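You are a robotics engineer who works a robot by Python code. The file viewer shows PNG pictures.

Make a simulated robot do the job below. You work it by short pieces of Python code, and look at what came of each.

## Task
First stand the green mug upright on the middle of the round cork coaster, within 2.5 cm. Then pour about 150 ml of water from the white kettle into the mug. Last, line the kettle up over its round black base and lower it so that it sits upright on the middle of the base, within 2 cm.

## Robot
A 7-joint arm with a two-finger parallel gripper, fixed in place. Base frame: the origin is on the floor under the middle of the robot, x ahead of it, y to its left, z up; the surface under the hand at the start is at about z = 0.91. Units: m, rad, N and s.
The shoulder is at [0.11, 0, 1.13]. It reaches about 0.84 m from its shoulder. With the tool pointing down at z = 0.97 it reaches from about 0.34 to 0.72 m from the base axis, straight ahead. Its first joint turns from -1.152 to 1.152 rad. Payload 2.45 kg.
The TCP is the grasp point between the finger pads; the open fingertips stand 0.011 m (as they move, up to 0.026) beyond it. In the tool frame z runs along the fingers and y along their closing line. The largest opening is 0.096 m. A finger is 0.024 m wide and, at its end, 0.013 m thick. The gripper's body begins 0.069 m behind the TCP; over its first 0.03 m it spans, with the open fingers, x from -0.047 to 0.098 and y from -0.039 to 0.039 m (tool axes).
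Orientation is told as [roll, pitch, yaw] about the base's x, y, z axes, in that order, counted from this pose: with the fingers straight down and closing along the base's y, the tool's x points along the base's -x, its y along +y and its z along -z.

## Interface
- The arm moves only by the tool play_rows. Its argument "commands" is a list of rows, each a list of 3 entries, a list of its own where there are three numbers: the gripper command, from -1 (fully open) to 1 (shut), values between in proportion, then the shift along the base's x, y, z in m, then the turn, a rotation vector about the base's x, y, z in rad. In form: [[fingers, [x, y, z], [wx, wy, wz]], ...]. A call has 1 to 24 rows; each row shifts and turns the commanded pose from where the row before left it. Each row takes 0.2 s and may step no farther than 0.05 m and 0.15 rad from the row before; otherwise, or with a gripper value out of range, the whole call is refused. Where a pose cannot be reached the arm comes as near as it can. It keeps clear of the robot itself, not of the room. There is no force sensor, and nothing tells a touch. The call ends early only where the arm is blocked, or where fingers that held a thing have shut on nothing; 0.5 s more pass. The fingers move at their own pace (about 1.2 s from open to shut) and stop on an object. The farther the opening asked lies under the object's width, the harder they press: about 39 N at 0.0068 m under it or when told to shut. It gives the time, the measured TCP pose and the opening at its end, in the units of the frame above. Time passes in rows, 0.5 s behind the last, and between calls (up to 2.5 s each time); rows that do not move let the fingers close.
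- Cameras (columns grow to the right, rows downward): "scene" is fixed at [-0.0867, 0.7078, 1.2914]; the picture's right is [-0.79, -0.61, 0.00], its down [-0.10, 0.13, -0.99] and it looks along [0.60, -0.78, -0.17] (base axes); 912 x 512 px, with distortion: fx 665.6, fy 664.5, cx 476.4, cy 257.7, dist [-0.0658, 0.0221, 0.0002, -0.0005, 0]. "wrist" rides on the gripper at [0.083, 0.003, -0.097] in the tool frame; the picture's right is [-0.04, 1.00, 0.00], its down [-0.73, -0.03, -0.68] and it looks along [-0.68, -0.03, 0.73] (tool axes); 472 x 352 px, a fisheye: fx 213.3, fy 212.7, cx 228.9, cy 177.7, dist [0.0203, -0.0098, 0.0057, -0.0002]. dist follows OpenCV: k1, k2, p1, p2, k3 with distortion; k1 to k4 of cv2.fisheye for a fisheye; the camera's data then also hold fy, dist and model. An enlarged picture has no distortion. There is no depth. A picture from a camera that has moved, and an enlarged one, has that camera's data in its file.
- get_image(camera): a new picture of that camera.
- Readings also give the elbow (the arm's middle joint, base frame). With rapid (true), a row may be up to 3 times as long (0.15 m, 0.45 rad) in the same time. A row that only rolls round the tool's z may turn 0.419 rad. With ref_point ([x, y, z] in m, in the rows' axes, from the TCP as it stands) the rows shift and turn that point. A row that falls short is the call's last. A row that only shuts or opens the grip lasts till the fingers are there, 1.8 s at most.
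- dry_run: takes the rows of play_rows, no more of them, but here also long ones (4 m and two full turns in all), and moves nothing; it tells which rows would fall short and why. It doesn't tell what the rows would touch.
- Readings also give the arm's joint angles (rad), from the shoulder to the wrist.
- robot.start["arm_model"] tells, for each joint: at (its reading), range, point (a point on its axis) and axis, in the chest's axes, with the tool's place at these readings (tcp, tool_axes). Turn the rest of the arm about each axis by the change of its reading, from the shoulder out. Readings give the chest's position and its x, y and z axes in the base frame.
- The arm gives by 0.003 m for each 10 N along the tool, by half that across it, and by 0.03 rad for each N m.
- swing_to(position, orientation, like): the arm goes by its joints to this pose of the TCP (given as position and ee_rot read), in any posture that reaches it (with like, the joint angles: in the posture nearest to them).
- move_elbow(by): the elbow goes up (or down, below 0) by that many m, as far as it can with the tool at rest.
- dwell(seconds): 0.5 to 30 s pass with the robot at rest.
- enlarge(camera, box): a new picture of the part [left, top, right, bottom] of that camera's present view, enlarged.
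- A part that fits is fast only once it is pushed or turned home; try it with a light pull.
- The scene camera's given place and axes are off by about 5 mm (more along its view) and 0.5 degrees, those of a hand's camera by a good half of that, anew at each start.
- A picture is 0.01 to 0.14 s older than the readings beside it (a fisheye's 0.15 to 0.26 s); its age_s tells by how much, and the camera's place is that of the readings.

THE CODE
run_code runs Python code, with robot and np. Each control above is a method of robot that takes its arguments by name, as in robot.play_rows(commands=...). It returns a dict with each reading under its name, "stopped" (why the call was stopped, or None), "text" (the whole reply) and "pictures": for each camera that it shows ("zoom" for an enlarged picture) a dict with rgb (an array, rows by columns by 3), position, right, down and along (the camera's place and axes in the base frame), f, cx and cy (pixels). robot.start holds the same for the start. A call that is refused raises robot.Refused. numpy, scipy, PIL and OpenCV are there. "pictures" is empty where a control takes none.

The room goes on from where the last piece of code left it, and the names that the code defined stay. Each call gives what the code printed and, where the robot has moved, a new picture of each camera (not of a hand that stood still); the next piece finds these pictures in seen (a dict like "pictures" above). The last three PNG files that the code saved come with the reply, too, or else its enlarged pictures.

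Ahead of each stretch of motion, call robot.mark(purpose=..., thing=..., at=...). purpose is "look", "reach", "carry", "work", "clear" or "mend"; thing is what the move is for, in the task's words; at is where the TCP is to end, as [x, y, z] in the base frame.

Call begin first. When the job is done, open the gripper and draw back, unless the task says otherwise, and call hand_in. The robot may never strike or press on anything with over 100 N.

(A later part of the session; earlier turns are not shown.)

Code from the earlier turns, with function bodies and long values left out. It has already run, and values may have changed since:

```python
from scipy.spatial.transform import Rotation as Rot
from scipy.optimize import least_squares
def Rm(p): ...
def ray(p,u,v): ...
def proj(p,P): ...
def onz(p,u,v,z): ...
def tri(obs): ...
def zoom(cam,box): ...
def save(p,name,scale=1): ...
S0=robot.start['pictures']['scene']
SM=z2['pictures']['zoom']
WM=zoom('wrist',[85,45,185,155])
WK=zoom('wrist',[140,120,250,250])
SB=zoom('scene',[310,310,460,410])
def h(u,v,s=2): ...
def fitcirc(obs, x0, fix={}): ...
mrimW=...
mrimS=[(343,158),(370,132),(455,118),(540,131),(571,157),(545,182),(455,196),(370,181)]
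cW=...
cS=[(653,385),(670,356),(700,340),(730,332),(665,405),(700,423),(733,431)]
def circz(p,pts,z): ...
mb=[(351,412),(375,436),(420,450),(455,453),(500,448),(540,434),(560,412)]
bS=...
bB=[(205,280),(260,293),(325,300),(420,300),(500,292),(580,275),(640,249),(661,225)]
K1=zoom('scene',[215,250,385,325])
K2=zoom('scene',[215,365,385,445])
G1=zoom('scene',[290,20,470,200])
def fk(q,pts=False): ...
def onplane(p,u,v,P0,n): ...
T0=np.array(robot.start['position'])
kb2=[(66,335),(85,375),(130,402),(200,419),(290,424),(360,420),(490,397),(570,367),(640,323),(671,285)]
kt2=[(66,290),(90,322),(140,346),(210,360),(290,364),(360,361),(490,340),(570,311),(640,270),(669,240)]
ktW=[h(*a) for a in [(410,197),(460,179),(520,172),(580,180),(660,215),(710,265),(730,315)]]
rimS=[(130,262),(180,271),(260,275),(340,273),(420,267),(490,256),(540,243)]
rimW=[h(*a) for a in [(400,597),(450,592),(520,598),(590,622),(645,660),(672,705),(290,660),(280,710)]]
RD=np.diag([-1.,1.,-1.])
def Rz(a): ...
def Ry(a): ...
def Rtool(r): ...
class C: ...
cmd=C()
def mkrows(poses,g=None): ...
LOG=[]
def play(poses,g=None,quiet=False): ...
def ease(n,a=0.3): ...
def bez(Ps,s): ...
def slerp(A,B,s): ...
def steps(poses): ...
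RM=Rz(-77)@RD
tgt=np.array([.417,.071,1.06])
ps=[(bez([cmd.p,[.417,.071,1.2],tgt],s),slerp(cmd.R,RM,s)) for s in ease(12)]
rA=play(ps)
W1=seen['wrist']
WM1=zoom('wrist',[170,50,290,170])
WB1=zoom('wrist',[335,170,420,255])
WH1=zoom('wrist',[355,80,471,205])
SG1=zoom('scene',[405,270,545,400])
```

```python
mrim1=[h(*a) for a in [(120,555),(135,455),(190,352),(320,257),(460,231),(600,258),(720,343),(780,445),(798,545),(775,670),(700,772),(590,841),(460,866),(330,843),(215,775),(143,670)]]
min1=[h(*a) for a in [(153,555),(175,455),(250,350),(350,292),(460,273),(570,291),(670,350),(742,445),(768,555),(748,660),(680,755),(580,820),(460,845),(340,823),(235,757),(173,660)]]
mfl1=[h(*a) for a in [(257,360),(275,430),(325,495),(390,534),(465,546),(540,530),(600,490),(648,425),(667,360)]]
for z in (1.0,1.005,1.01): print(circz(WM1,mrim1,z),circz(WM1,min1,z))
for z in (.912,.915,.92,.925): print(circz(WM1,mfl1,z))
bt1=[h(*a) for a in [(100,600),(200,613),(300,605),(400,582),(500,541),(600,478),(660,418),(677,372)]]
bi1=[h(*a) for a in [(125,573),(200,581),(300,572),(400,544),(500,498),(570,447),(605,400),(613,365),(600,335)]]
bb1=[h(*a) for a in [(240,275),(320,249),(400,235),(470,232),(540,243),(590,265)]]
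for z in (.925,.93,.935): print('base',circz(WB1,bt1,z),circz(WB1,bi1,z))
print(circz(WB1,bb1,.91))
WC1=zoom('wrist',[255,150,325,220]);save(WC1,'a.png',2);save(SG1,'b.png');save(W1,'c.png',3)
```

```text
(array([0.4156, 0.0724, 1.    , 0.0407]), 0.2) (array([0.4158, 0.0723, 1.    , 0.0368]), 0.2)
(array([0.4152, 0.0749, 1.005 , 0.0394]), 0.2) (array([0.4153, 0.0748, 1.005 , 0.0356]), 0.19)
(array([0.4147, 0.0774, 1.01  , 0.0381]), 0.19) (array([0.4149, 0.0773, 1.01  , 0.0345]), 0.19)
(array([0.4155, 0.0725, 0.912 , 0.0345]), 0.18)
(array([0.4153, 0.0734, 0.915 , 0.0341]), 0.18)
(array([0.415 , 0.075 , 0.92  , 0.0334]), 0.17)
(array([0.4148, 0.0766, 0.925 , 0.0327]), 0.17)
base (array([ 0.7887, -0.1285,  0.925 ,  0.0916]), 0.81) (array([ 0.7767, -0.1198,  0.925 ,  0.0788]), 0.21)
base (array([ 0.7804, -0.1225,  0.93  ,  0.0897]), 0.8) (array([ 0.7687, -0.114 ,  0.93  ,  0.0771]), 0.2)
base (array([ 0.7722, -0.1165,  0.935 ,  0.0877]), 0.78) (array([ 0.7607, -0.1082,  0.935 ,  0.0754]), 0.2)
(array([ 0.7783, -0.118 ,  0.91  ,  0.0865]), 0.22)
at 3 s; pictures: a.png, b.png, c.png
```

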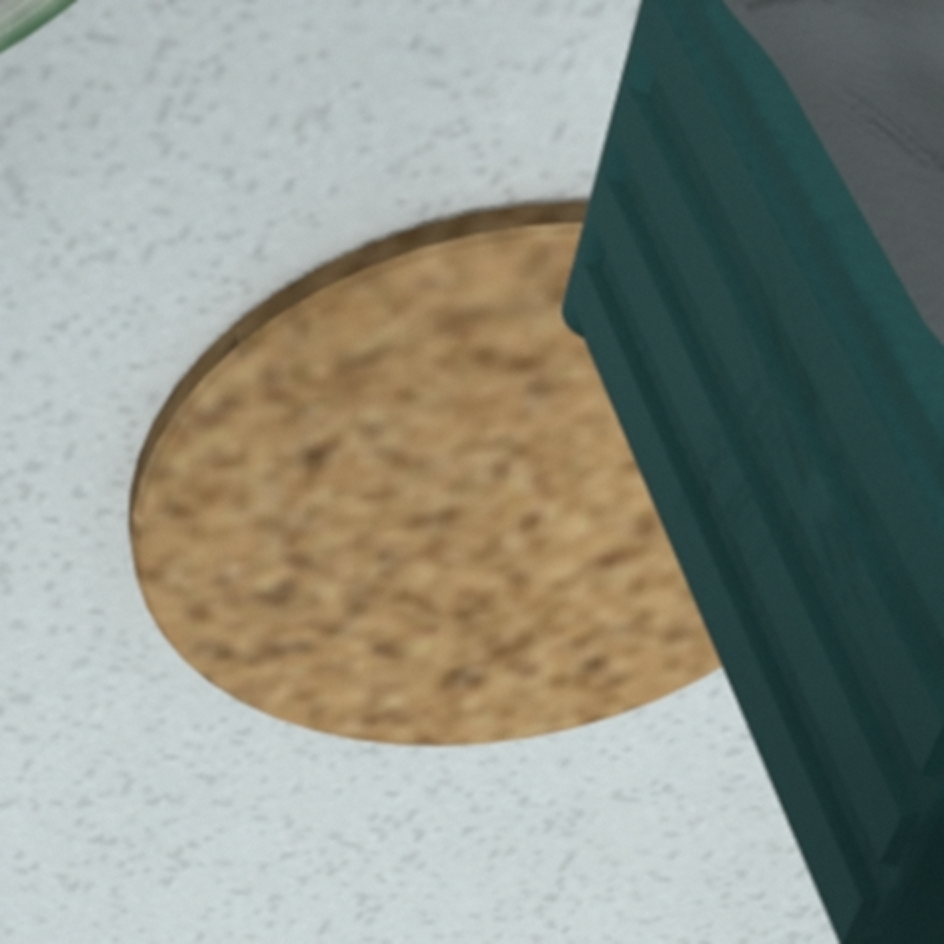

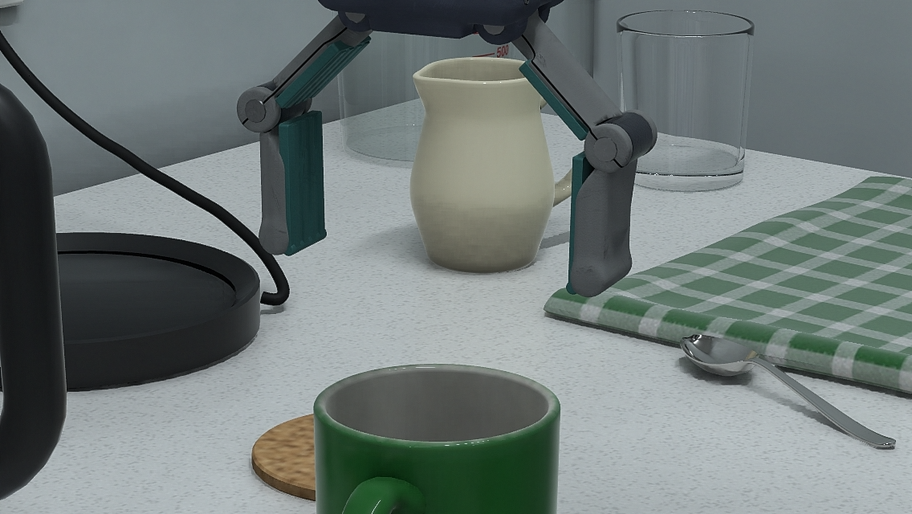

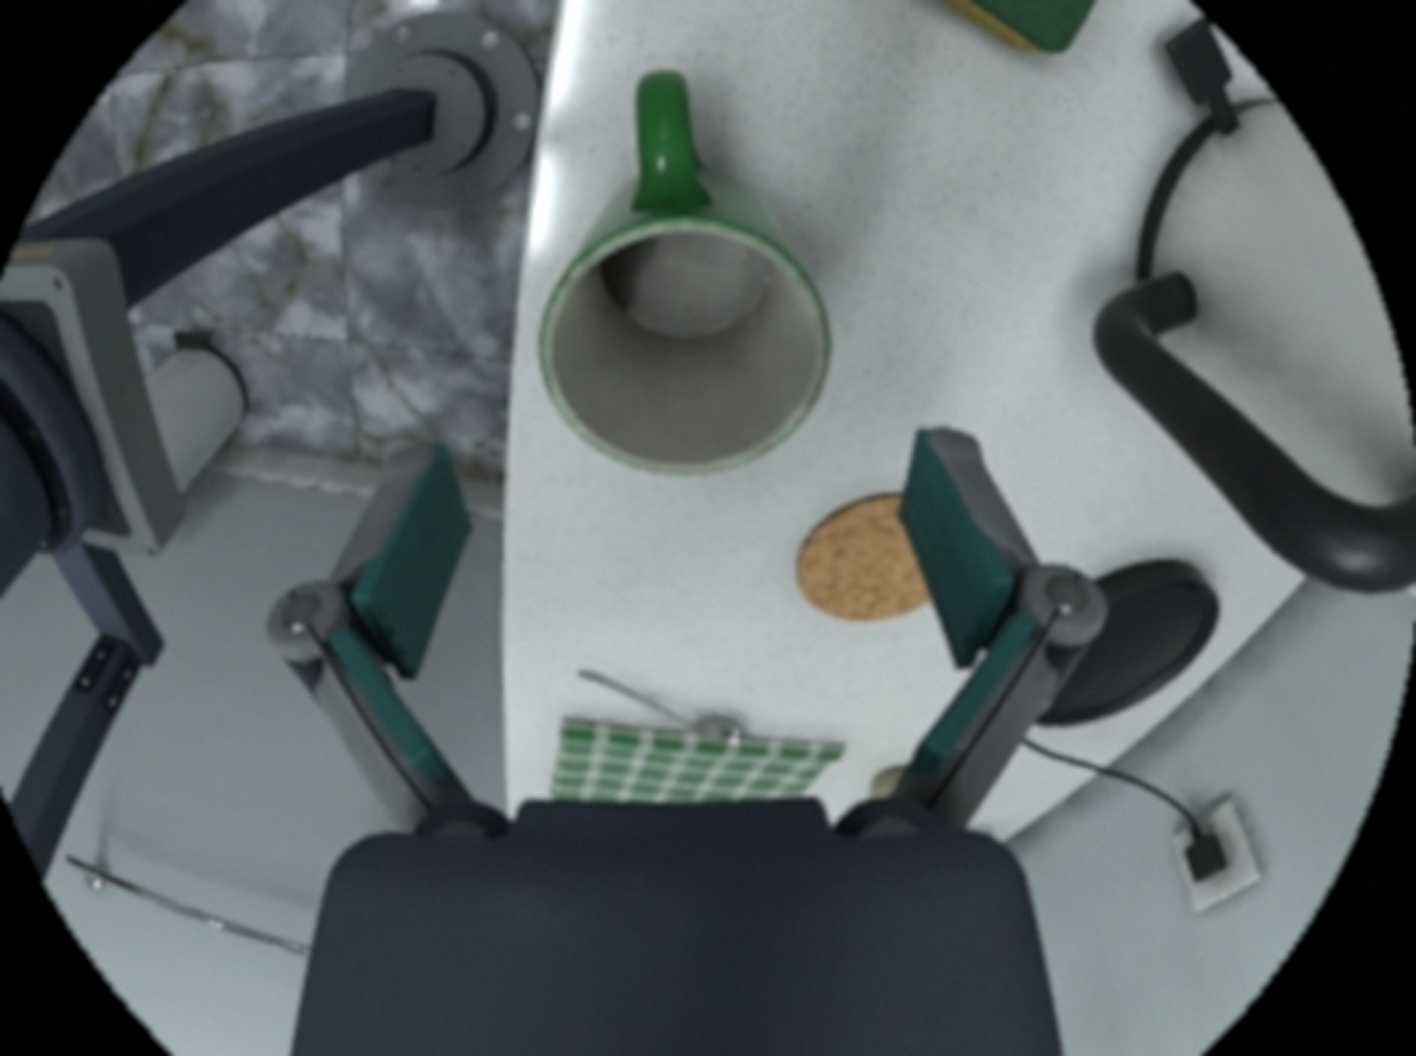

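```python
PL=zoom('wrist',[105,140,170,235]);PR=zoom('wrist',[288,135,353,230])
save(PL,'a.png',2);save(PR,'b.png',2)
```

```text
at 3 s; pictures: a.png, b.png
```

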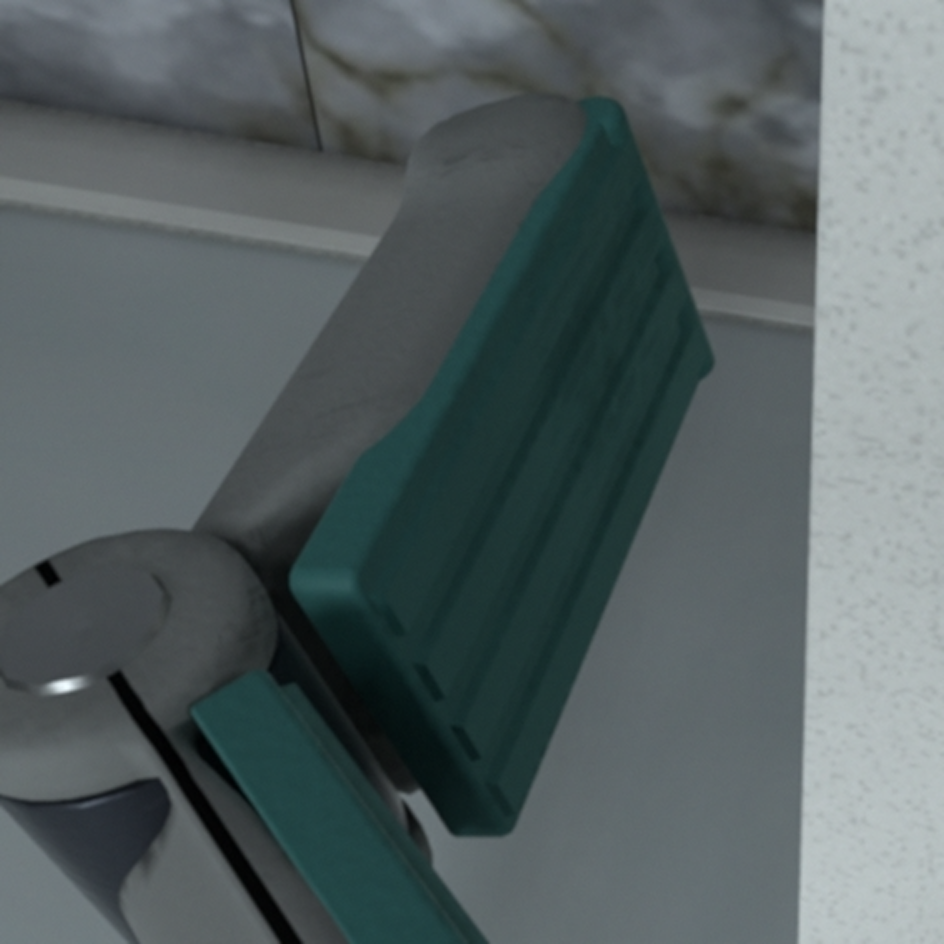

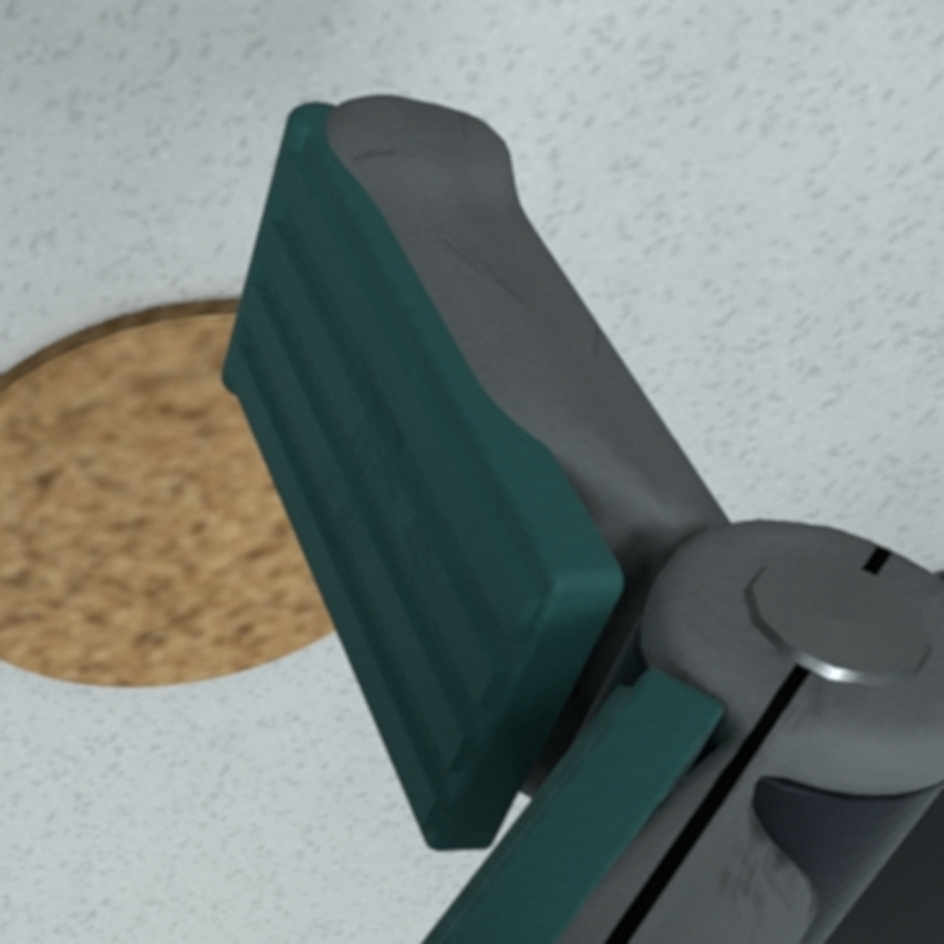

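```python
def iswrist(p): return np.linalg.norm(p['position']-S0['position'])>0.02
CAL={'w':np.zeros(6),'s':np.zeros(6)}
def cor(p,cal=None):
    cal=cal or CAL
    d=cal['w'] if iswrist(p) else cal['s']
    R=Rm(p);U,_,Vt=np.linalg.svd(R);R=U@Vt
    q=dict(p);q['position']=p['position']+R.T@d[:3]
    R2=Rot.from_rotvec(d[3:]).as_matrix()@R
    q['right'],q['down'],q['along']=R2
    return q
c1=[h(*a) for a in [(131,520),(165,425),(240,345),(340,282),(450,241),(570,223),(150,605),(215,685),(320,732),(440,745),(580,723),(715,668)]]
c1b=[h(*a) for a in [(160,412),(240,322),(340,256),(450,216),(570,200)]]
cSb=[(665,416),(700,434),(733,442)]
CIRC={'mrim':([.416,.072,1.003,.04],[(WM,mrimW),(SM,mrimS[:5]),(WM1,mrim1)]),
 'coaster':([.561,-.073,.915,.05],[(WM,cW),(SB,cS),(WC1,c1)]),
 'coasterb':([.561,-.073,.91,.05],[(SB,cSb),(WC1,c1b)]),
 'band':([.678,.168,.93,.0775],[(K2,kt2),(WK,ktW),(WH1,[h(*a) for a in [(466,640),(490,590),(540,525),(600,465),(680,405),(760,365)]])]),
 'baseb':([.78,-.118,.91,.088],[(SB,bB[:-1]),(WB1,bb1)]),
 'basei':([.775,-.118,.926,.078],[(SB,[(195,188),(230,159),(300,134),(440,121),(520,127),(590,146),(625,166)]),(WB1,bi1)]),
 'baset':([.775,-.118,.934,.088],[(SB,bS[:7]),(WB1,bt1[:-1])]),
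}
PTS={'knob':[(K1,291,118),(WK,*h(496,815))],'h1':[(K1,547,226),(WK,*h(378,604))],'h2':[(K1,592,204),(WK,*h(297,638))],
 'sw1':[(K2,378,412),(WK,*h(707,118)),(WH1,*h(675,274))],'sw2':[(K2,481,398),(WK,*h(649,91)),(WH1,*h(582,357))],
 'sw3':[(K2,386,329),(WK,*h(631,211)),(WH1,*h(657,433))],'sw4':[(K2,427,325),(WK,*h(608,202)),(WH1,*h(622,459))]}
TA=(np.array(rA['position']),Rtool(rA));TS=(T0,Rtool(robot.start))
# pad corner obs: (pic,pose,sx,sy,tip?,u,v)
PAD=[(PL,TA,1,-1,1,*h(618,100)),(PL,TA,-1,-1,1,*h(716,364)),(PL,TA,1,-1,0,*h(358,582)),(PL,TA,-1,-1,0,*h(512,835)),
 (PR,TA,1,1,1,*h(294,105)),(PR,TA,-1,1,1,*h(221,378)),(PR,TA,1,1,0,*h(554,584)),(PR,TA,-1,1,0,*h(429,850)),
 (G1,TS,-1,-1,0,499,349),(G1,TS,1,-1,0,547,349),(G1,TS,-1,-1,1,498,467),(G1,TS,1,-1,1,545,469),(G1,TS,1,1,0,333,346),(G1,TS,1,1,1,341,479),
 (SG1,TA,1,1,0,287,122),(SG1,TA,-1,1,0,321,111),(SG1,TA,1,1,1,293,254),(SG1,TA,-1,1,1,327,237),(SG1,TA,1,-1,0,573,156),(SG1,TA,1,-1,1,566,292)]
def BA():
    x0=[np.zeros(12),[.0115,.011,-.033,.0485,.0475]]
    for k in CIRC: x0.append(CIRC[k][0])
    for k in PTS: x0.append(tri(PTS[k])[0])
    x0=np.concatenate(x0)
    def res(x,det=False):
        cal={'w':x[:6],'s':x[6:12]};cache={}
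        def cc(p):
            if id(p) not in cache: cache[id(p)]=cor(p,cal)
            return cache[id(p)]
        r={'prior':list(x[:3]/.003)+list(x[3:6]/.005)+list(x[6:9]/[.005,.005,.008])+list(x[9:12]/.009)+list((x[12:17]-x0[12:17])/[.001,.0007,.003,.001,.001])}
        r['pad']=[]
        for p,(tp,tR),sx,sy,tip,u,v in PAD:
            P=tp+tR@np.array([sx*x[12],sy*(x[16] if tip else x[15]),x[13] if tip else x[14]])
            q=cc(p);e=(proj(q,P)[0]-[u,v])/p['f']*((P-q['position'])@q['along'])
            r['pad']+=list(e/(.0005 if iswrist(p) else .001))
        i=17
        for k in CIRC:
            a=x[i:i+4];i+=4;r[k]=[]
            for p,pts in CIRC[k][1]:
                q=cc(p)
                for u,v in pts:
                    d=ray(q,u,v);P=q['position']+d*(a[2]-q['position'][2])/d[2]
                    e=P[:2]-a[:2];n=np.linalg.norm(e);t=np.array([-e[1],e[0],0])/n
                    m=np.cross(t,d);m/=np.linalg.norm(m)
                    r[k].append((n-a[3])*abs(m[:2]@e/n)/.0006)
        for k in PTS:
            X=x[i:i+3];i+=3;r[k]=[]
            for p,u,v in PTS[k]:
                q=cc(p);r[k]+=list(np.cross(X-q['position'],ray(q,u,v))/.0009)
        return r if det else np.concatenate(list(r.values()))
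    so=least_squares(res,x0,x_scale=.003);x=so.x
    CAL['w'],CAL['s']=x[:6],x[6:12]
    print(CAL,x[12:17]);i=17;out={};r=res(x,True)
    for k in CIRC: out[k]=x[i:i+4];i+=4
    for k in PTS: out[k]=x[i:i+3];i+=3
    for k in r: print(k,out.get(k),round(float(np.sqrt(np.mean(np.square(r[k])))),2))
    return out
O=BA()
```

```text
{'w': array([ 0.0003, -0.0018,  0.0006, -0.0027, -0.0043,  0.0003]), 's': array([-0.0066, -0.0013, -0.0031,  0.0052, -0.0035,  0.0052])} [ 0.0122  0.0109 -0.0327  0.0506  0.0492]
prior None 0.85
pad None 0.76
mrim [0.4161 0.0746 1.0022 0.0398] 1.4
coaster [ 0.5614 -0.0719  0.9091  0.0508] 1.26
coasterb [ 0.5611 -0.0728  0.9059  0.052 ] 0.2
band [0.6807 0.1687 0.924  0.0792] 1.51
baseb [ 0.7945 -0.1251  0.8997  0.0902] 0.95
basei [ 0.803  -0.1327  0.9099  0.0814] 1.07
baset [ 0.8053 -0.1351  0.9161  0.0925] 0.87
knob [0.6899 0.1766 1.13  ] 0.53
h1 [0.6204 0.1513 1.1065] 0.62
h2 [0.6344 0.1254 1.1062] 0.71
sw1 [0.5795 0.2424 0.9304] 1.01
sw2 [0.5676 0.2225 0.9302] 0.93
sw3 [0.6159 0.2127 0.9307] 0.83
sw4 [0.6113 0.2044 0.9302] 0.79
at 3 s; pictures: none, as the robot has not moved
```

```python
print(circz(WC1,c1,.914),circz(WC1,c1b,.91),circz(WC1,c1b,.909))
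GM=np.array([.416,.0738,.982])
ps=[(bez([cmd.p,[.416,.0738,1.03],GM],s),RM) for s in ease(5,.4)]
robot.mark(purpose='reach',thing='green mug',at=list(GM))
rB=play(ps+[ps[-1]]*2,g=[-1]*6+[1])
```

```text
(array([ 0.5564, -0.0724,  0.914 ,  0.0497]), 0.23) (array([ 0.5573, -0.0721,  0.91  ,  0.0503]), 0.13) (array([ 0.5579, -0.073 ,  0.909 ,  0.0505]), 0.13)
{'stopped': None, 'time': 5.6, 'position': [0.4159, 0.0742, 0.9829], 'ee_rot': [0.0, 0.004, -1.344], 'finger_gap': 0.0779, 'joint angles': [-0.424, 0.309, -0.213, 2.234, 0.119, 0.609, 1.466], 'elbow': [0.2247, 0.046, 1.4281]}
err mm [-0.1  0.4  0.9] rot deg [ 0.2233  0.0515 -0.0055]
at 6 s; pictures: scene, wrist
```

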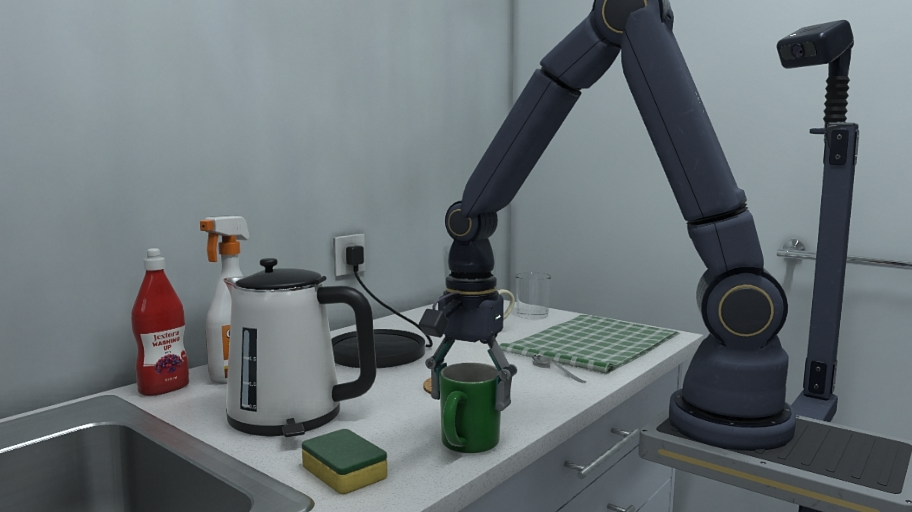

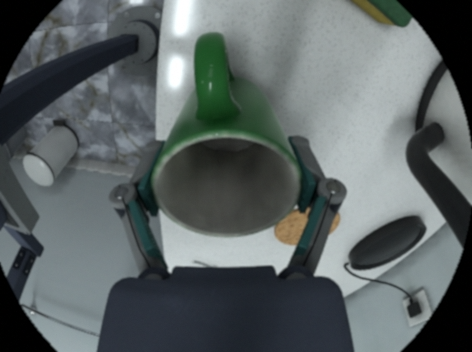

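```python
W2=seen['wrist']
WB2=zoom('wrist',[342,205,432,280]);save(WB2,'a.png',2)
WM2=zoom('wrist',[145,115,310,245]);save(WM2,'b.png',2)
PM=np.array([.560,-.0725,.986])
ps=[(bez([cmd.p,cmd.p+[0,0,.035],cmd.p+[0,0,.06],PM+[0,0,.06],PM+[0,0,.03],PM+[0,0,.004]],s),RM) for s in ease(12,.35)]
ps+=[(PM+[0,0,.0015],RM),(PM,RM)]
print(steps(ps));print(robot.dry_run(commands=mkrows(ps))['text'])
robot.mark(purpose='carry',thing='green mug',at=list(PM))
rC=play(ps)
SM3=zoom('scene',[400,310,510,405]);save(SM3,'c.png')
```

```text
(14, np.float64(0.0417329914895646), np.float64(0.0))
every row is in reach
{'stopped': 'stopped in row 9: the held thing left the tool; the commanded pose is now the measured one', 'time': 8.0, 'position': [0.5488, -0.0601, 1.0178], 'ee_rot': [-0.001, 0.001, -1.342], 'finger_gap': 0.0322, 'joint angles': [-0.068, 0.555, -0.279, 1.681, 0.182, 0.932, 1.061], 'elbow': [0.3028, 0.0044, 1.39]}
err mm [-11.2  12.4  31.8] rot deg [0.0429 0.0688 0.1091]
at 8 s; pictures: scene, wrist, a.png, b.png, c.png
```

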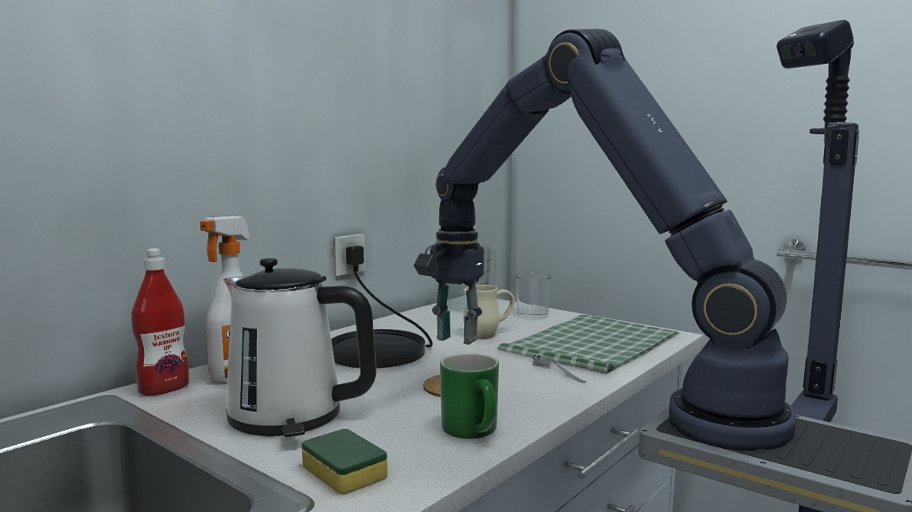

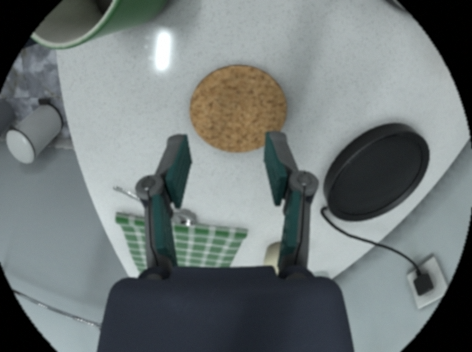

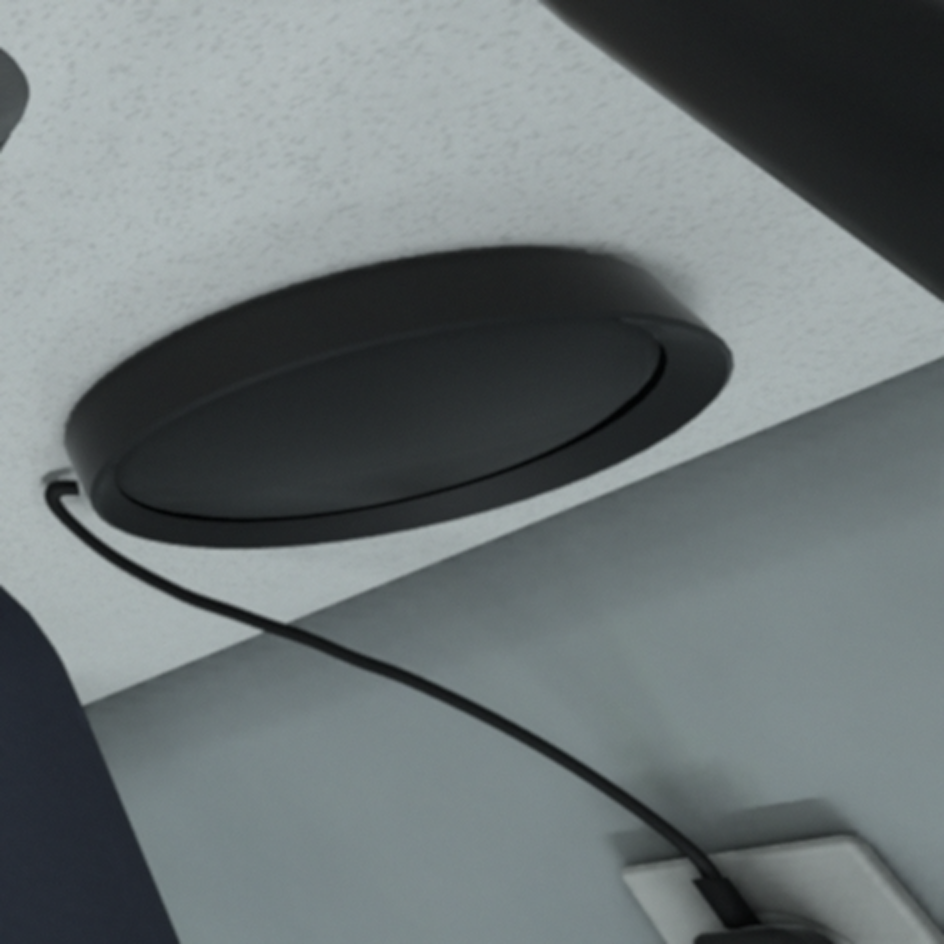

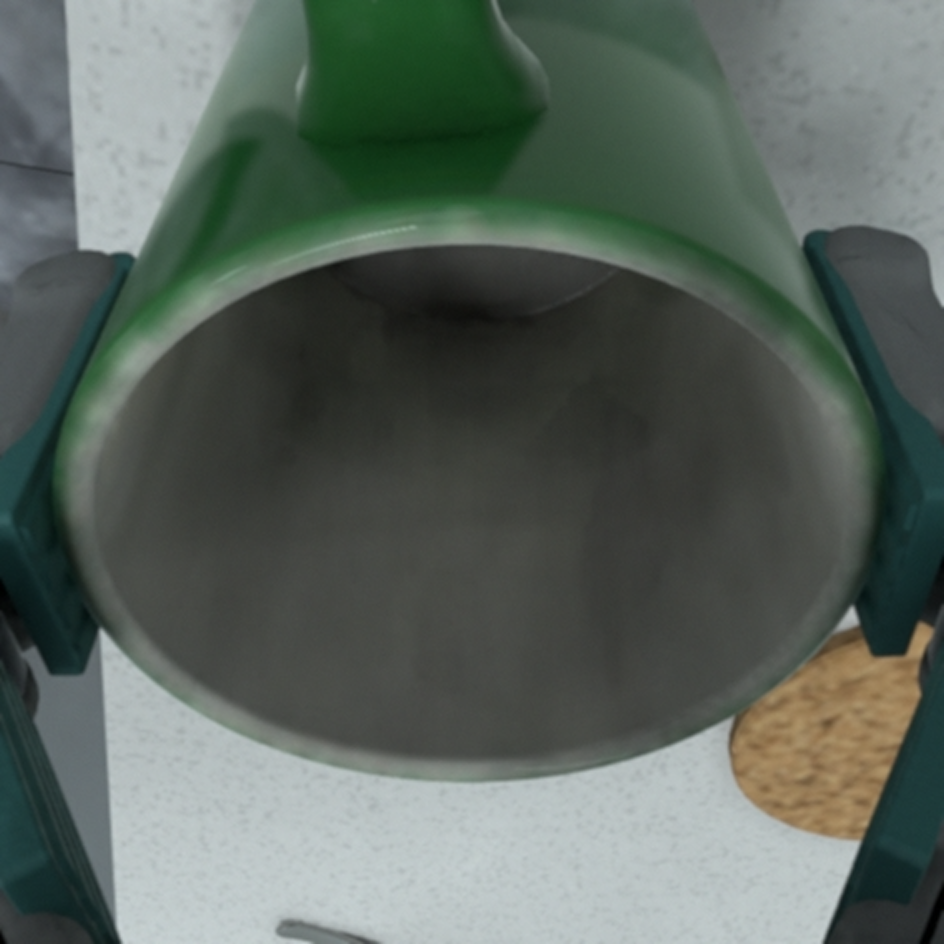

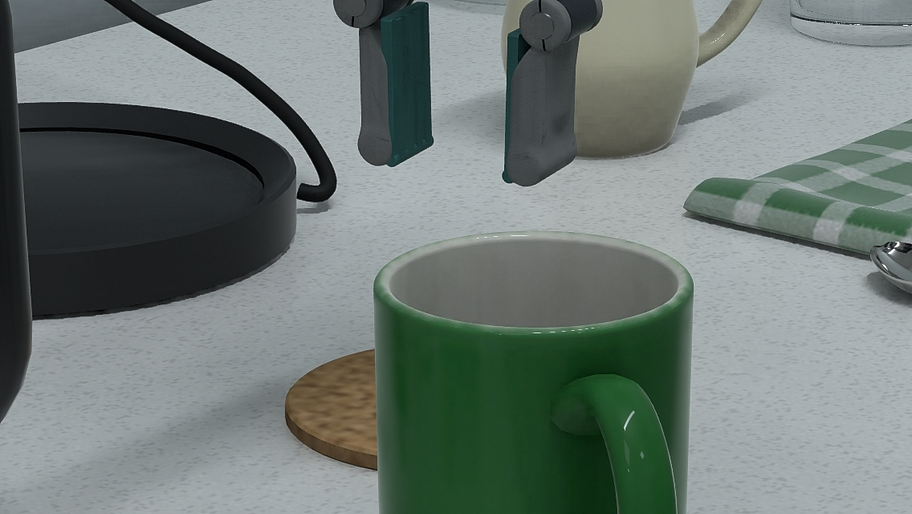

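```python
print(rC['text'])
cmd.p=np.array(rC['position']);cmd.R=Rtool(rC)
W3=seen['wrist'];S3=seen['scene']
gi=robot.get_image(camera='scene');print(gi['text'],[k for k in gi])
SM3=zoom('scene',[410,340,530,445]);save(SM3,'a.png')
WB3=zoom('wrist',[315,115,440,230]);save(WB3,'b.png',2)
WC3=zoom('wrist',[180,55,300,165]);save(WC3,'c.png',2)
mr2=[h(*a) for a in [(55,490),(85,375),(180,278),(320,217),(460,198),(600,209),(740,262),(850,362),(884,470),(855,605),(760,700),(620,762),(480,781),(330,765),(190,705),(95,615)]]
for z in (1.0,1.002,1.005): print(circz(cor(WM2),mr2,z))
```

```text
time: 8.0
position: [0.5488, -0.0601, 1.0178]
ee_rot: [-0.001, 0.001, -1.342]
finger_gap: 0.0322
joint angles: [-0.068, 0.555, -0.279, 1.681, 0.182, 0.932, 1.061]
elbow: [0.3028, 0.0044, 1.39]
joints allow a turn about the tool's z of: [2.618, -5.061]
chest position: [0.1106, -0.0005, 1.1291]
chest axes: [[1.0, 0.0, 0.0], [0.0, 1.0, 0.0], [0.0, 0.0, 1.0]]
stopped in row 9: the held thing left the tool; the commanded pose is now the measured one
taken ['stopped', 'text', 'taken', 'pictures']
(array([0.4162, 0.0701, 1.    , 0.0427]), 0.18)
(array([0.4158, 0.0723, 1.002 , 0.0416]), 0.18)
(array([0.4153, 0.0755, 1.005 , 0.04  ]), 0.17)
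at 8 s; pictures: a.png, b.png, c.png
```

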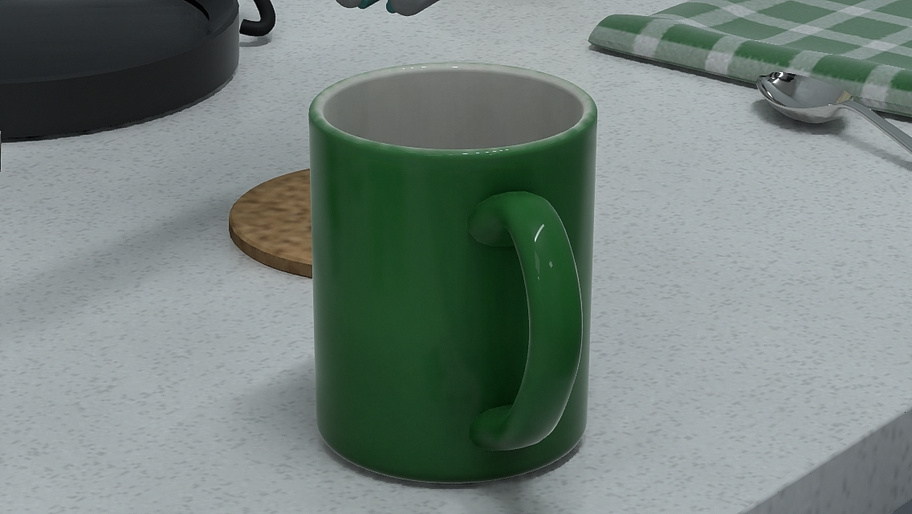

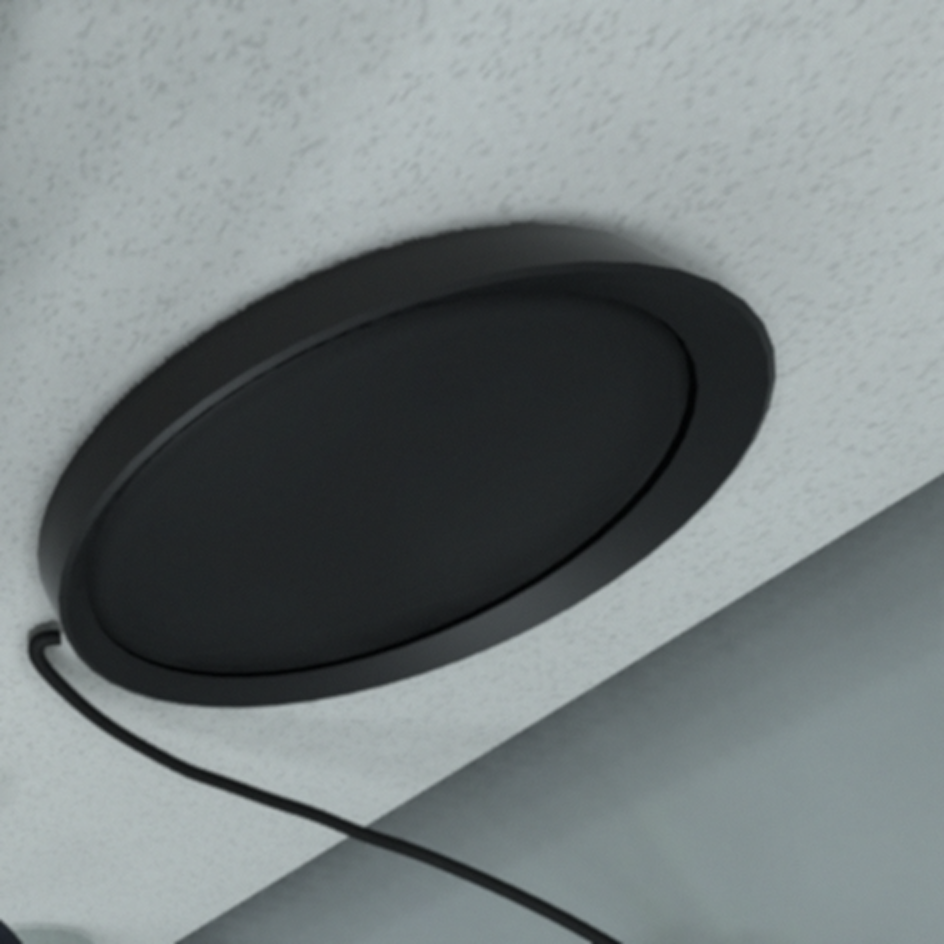

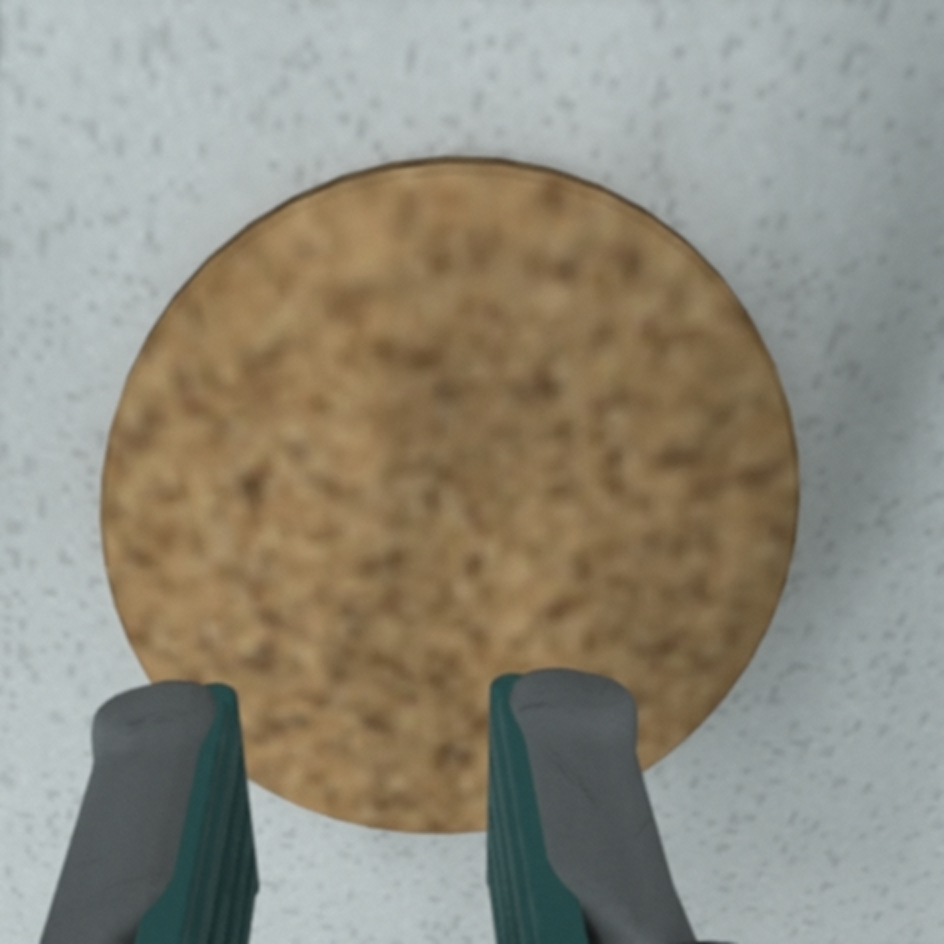

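```python
H=lambda L:[h(*a) for a in L]
CIRC['mrim'][1].append((WM2,mr2))
CIRC['coaster'][1].append((WC3,H([(101,500),(125,385),(185,288),(300,198),(450,163),(600,192),(715,277),(780,385),(797,490),(770,620),(700,722),(450,833),(350,822),(270,791),(140,662)])))
CIRC['baseb'][1].append((WB2,H([(72,412),(120,362),(200,320),(300,285),(400,260),(500,247),(570,248)])))
CIRC['baseb'][1].append((WB3,H([(40,540),(70,460),(140,382),(240,308),(340,262),(440,233),(530,222),(590,230)])))
CIRC['basei'][1].append((WB2,H([(125,492),(170,513),(250,520),(350,508),(450,485),(550,452),(625,410),(663,360)])))
CIRC['basei'][1].append((WB3,H([(92,600),(130,655),(230,675),(350,659),(470,612),(580,548),(660,468),(694,385),(670,328)])))
CIRC['baset'][1].append((WB2,H([(110,522),(170,543),(250,548),(350,540),(450,520),(550,490),(650,447),(715,397)])))
CIRC['baset'][1].append((WB3,H([(70,645),(130,692),(230,706),(350,693),(470,655),(580,598),(690,518),(755,435),(775,370),(745,305),(690,273)])))
def vkey(p): return tuple(np.round(p['position'],3))
VOFF={}
def cor(p,cal=None,voff=None):
    cal=cal or CAL;voff=VOFF if voff is None else voff
    d=cal['w']+voff.get(vkey(p),0) if iswrist(p) else cal['s']
    R=Rm(p);U,_,Vt=np.linalg.svd(R);R=U@Vt
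    q=dict(p);q['position']=p['position']+R.T@d[:3]
    q['right'],q['down'],q['along']=Rot.from_rotvec(d[3:]).as_matrix()@R
    return q
TIES=[('coasterb',2,'baseb',2,.0005),('coaster',0,'coasterb',0,.0003),('coaster',1,'coasterb',1,.0003),('baseb',0,'basei',0,.0003),('baseb',1,'basei',1,.0003),('baset',0,'basei',0,.0003),('baset',1,'basei',1,.0003)]
def BA():
    views=sorted({vkey(p) for k in CIRC for p,_ in CIRC[k][1] if iswrist(p)}|{vkey(p) for k in PTS for p,_,_ in PTS[k] if iswrist(p)})
    x0=[np.zeros(12),[.0115,.011,-.033,.05,.049]]
    for k in CIRC: x0.append(CIRC[k][0])
    for k in PTS: x0.append(tri(PTS[k])[0])
    x0=np.concatenate(x0+[np.zeros(6*len(views))]);nv=len(x0)-6*len(views)
    def res(x,det=False):
        cal={'w':x[:6],'s':x[6:12]};cache={};vo={v:x[nv+6*j:nv+6*j+6] for j,v in enumerate(views)}
        def cc(p):
            if id(p) not in cache: cache[id(p)]=cor(p,cal,vo)
            return cache[id(p)]
        r={'prior':list(x[:3]/.003)+list(x[3:6]/.005)+list(x[6:9]/[.005,.005,.008])+list(x[9:12]/.009)+list((x[12:17]-x0[12:17])/[.001,.0007,.003,.001,.001])}
        r['views']=list((x[nv:].reshape(-1,6)/([.0005]*3+[.002]*3)).ravel())
        r['pad']=[]
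        for p,(tp,tR),sx,sy,tip,u,v in PAD:
            P=tp+tR@np.array([sx*x[12],sy*(x[16] if tip else x[15]),x[13] if tip else x[14]])
            q=cor(p,cal,{}) if iswrist(p) else cc(p);e=(proj(q,P)[0]-[u,v])/p['f']*((P-q['position'])@q['along'])
            r['pad']+=list(e/(.0005 if iswrist(p) else .001))
        i=17;A={}
        for k in CIRC:
            a=x[i:i+4];i+=4;r[k]=[];A[k]=a
            for p,pts in CIRC[k][1]:
                q=cc(p);uv=np.array(pts,float)
                d=np.c_[(uv[:,0]-q['cx'])/q['f'],(uv[:,1]-q['cy'])/q['f'],np.ones(len(uv))]@Rm(q)
                P=q['position']+d*((a[2]-q['position'][2])/d[:,2])[:,None]
                e=P[:,:2]-a[:2];n=np.linalg.norm(e,axis=1);e/=n[:,None];t=np.c_[-e[:,1],e[:,0],0*n]
                m=np.cross(t,d);m/=np.linalg.norm(m,axis=1)[:,None]
                r[k]+=list((n-a[3])*abs((m[:,:2]*e).sum(1))/(.0012 if k.startswith('mrim') else .0006))
        r['ties']=[(A[a][i1]-A[b][i2])/s for a,i1,b,i2,s in TIES]
        for k in PTS:
            X=x[i:i+3];i+=3;r[k]=[]
            for p,u,v in PTS[k]:
                q=cc(p);r[k]+=list(np.cross(X-q['position'],ray(q,u,v))/.0009)
        return r if det else np.concatenate(list(r.values()))
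    so=least_squares(res,x0,x_scale=.003,max_nfev=12);x=so.x
    CAL['w'],CAL['s']=x[:6],x[6:12]
    for j,v in enumerate(views): VOFF[v]=x[nv+6*j:nv+6*j+6]
    print(CAL,x[12:17]);i=17;out={};r=res(x,True)
    for k in CIRC: out[k]=x[i:i+4];i+=4
    for k in PTS: out[k]=x[i:i+3];i+=3
    for k in r: print(k,out.get(k),round(float(np.sqrt(np.mean(np.square(r[k])))),2))
    return out
O=BA()
mr3=[(308,112),(340,80),(400,65),(455,61),(520,67),(570,84),(598,113)]
mb3=[(319,432),(345,463),(400,481),(455,484),(510,478),(560,459),(585,430)]
zt=O['coasterb'][2]
print('old',circz(cor(SM),mrimS[:5],O['mrim'][2]),circz(cor(SM),mb,zt))
print('new',circz(cor(SM3),mr3,O['mrim'][2]),circz(cor(SM3),mb3,zt))
WM3=zoom('wrist',[30,0,130,55]);save(WM3,'a.png',2);save(W3['rgb'][:100,:200],'b.png',6)
```

```text
{'w': array([ 0.0002, -0.0019,  0.0019, -0.0005, -0.0055,  0.0028]), 's': array([-0.0031,  0.0059, -0.0033, -0.0043,  0.0007,  0.0038])} [ 0.0121  0.0107 -0.0326  0.0503  0.0489]
prior None 0.56
views None 1.64
pad None 0.42
mrim [0.4167 0.0746 1.0038 0.0396] 0.61
coaster [ 0.5621 -0.0699  0.9126  0.0501] 0.48
coasterb [ 0.5621 -0.0699  0.909   0.0504] 0.51
band [0.6795 0.1698 0.9261 0.0784] 0.48
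baseb [ 0.7864 -0.114   0.9089  0.089 ] 0.71
basei [ 0.7863 -0.1139  0.9238  0.0786] 0.84
baset [ 0.7862 -0.1139  0.9307  0.0897] 0.67
ties None 0.23
knob [0.6901 0.1765 1.1313] 0.03
h1 [0.6203 0.1514 1.1078] 0.32
h2 [0.634  0.1257 1.1079] 0.36
sw1 [0.5788 0.2425 0.9321] 0.38
sw2 [0.5671 0.2226 0.9318] 0.33
sw3 [0.6149 0.2133 0.933 ] 0.25
sw4 [0.6103 0.2049 0.9325] 0.32
old (array([0.4153, 0.0753, 1.0038, 0.0399]), 0.28) (array([0.4175, 0.0729, 0.909 , 0.0376]), 0.14)
new (array([0.4429, 0.0425, 1.0038, 0.0398]), 0.71) (array([0.4447, 0.0408, 0.909 , 0.0374]), 0.34)
at 8 s; pictures: a.png, b.png
```

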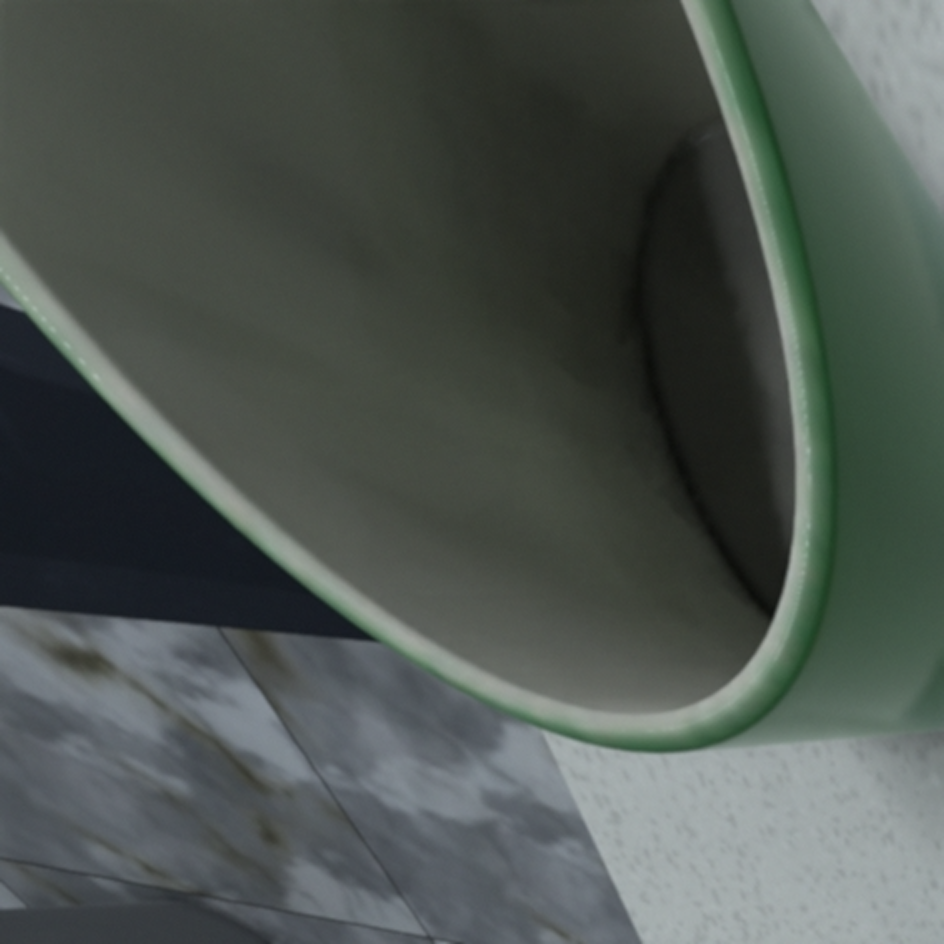

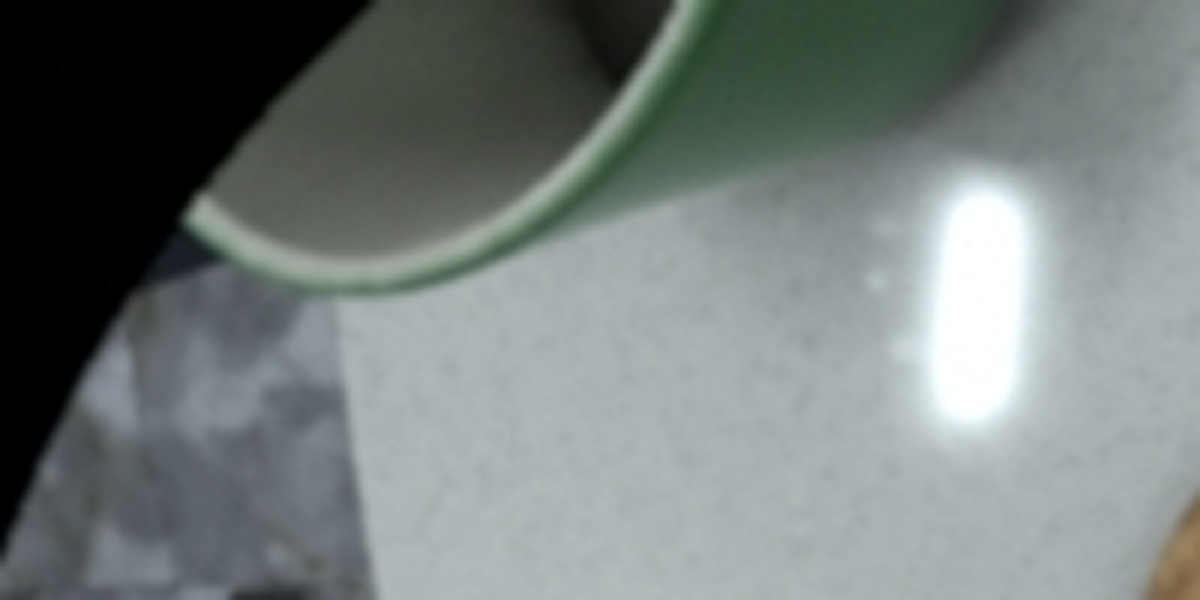

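```python
mr3w=H([(10,293),(150,447),(300,582),(450,686),(560,735),(650,752),(740,730),(810,650),(836,500),(825,340),(785,160),(740,20)])
print(circz(cor(WM3),mr3w,1.003))
RM2=Rz(-29)@RD
tgt=np.array([.444,.042,1.045])
ps=[(bez([cmd.p,cmd.p+[0,0,.06],tgt+[0,0,.05],tgt],s),slerp(cmd.R,RM2,s)) for s in ease(9)]
print(steps(ps));print(robot.dry_run(commands=mkrows(ps,-1))['text'])
robot.mark(purpose='mend',thing='green mug',at=[.444,.042,.982])
rD=play(ps,g=-1)
WM4=zoom('wrist',[160,50,300,190]);save(WM4,'a.png',2)
```

```text
(array([0.4432, 0.0421, 1.003 , 0.0404]), 0.11)
(9, np.float64(0.031329141617532835), np.float64(0.11876746965259936))
every row is in reach
{'stopped': None, 'time': 10.6, 'position': [0.4454, 0.0419, 1.0451], 'ee_rot': [-0.002, 0.003, -0.508], 'finger_gap': 0.0958, 'joint angles': [-0.209, 0.222, -0.096, 2.079, 0.028, 0.848, 0.606], 'elbow': [0.2048, 0.0165, 1.4379]}
err mm [ 1.4 -0.1  0.1] rot deg [-0.0167  0.2059 -0.1061]
at 11 s; pictures: scene, wrist, a.png
```

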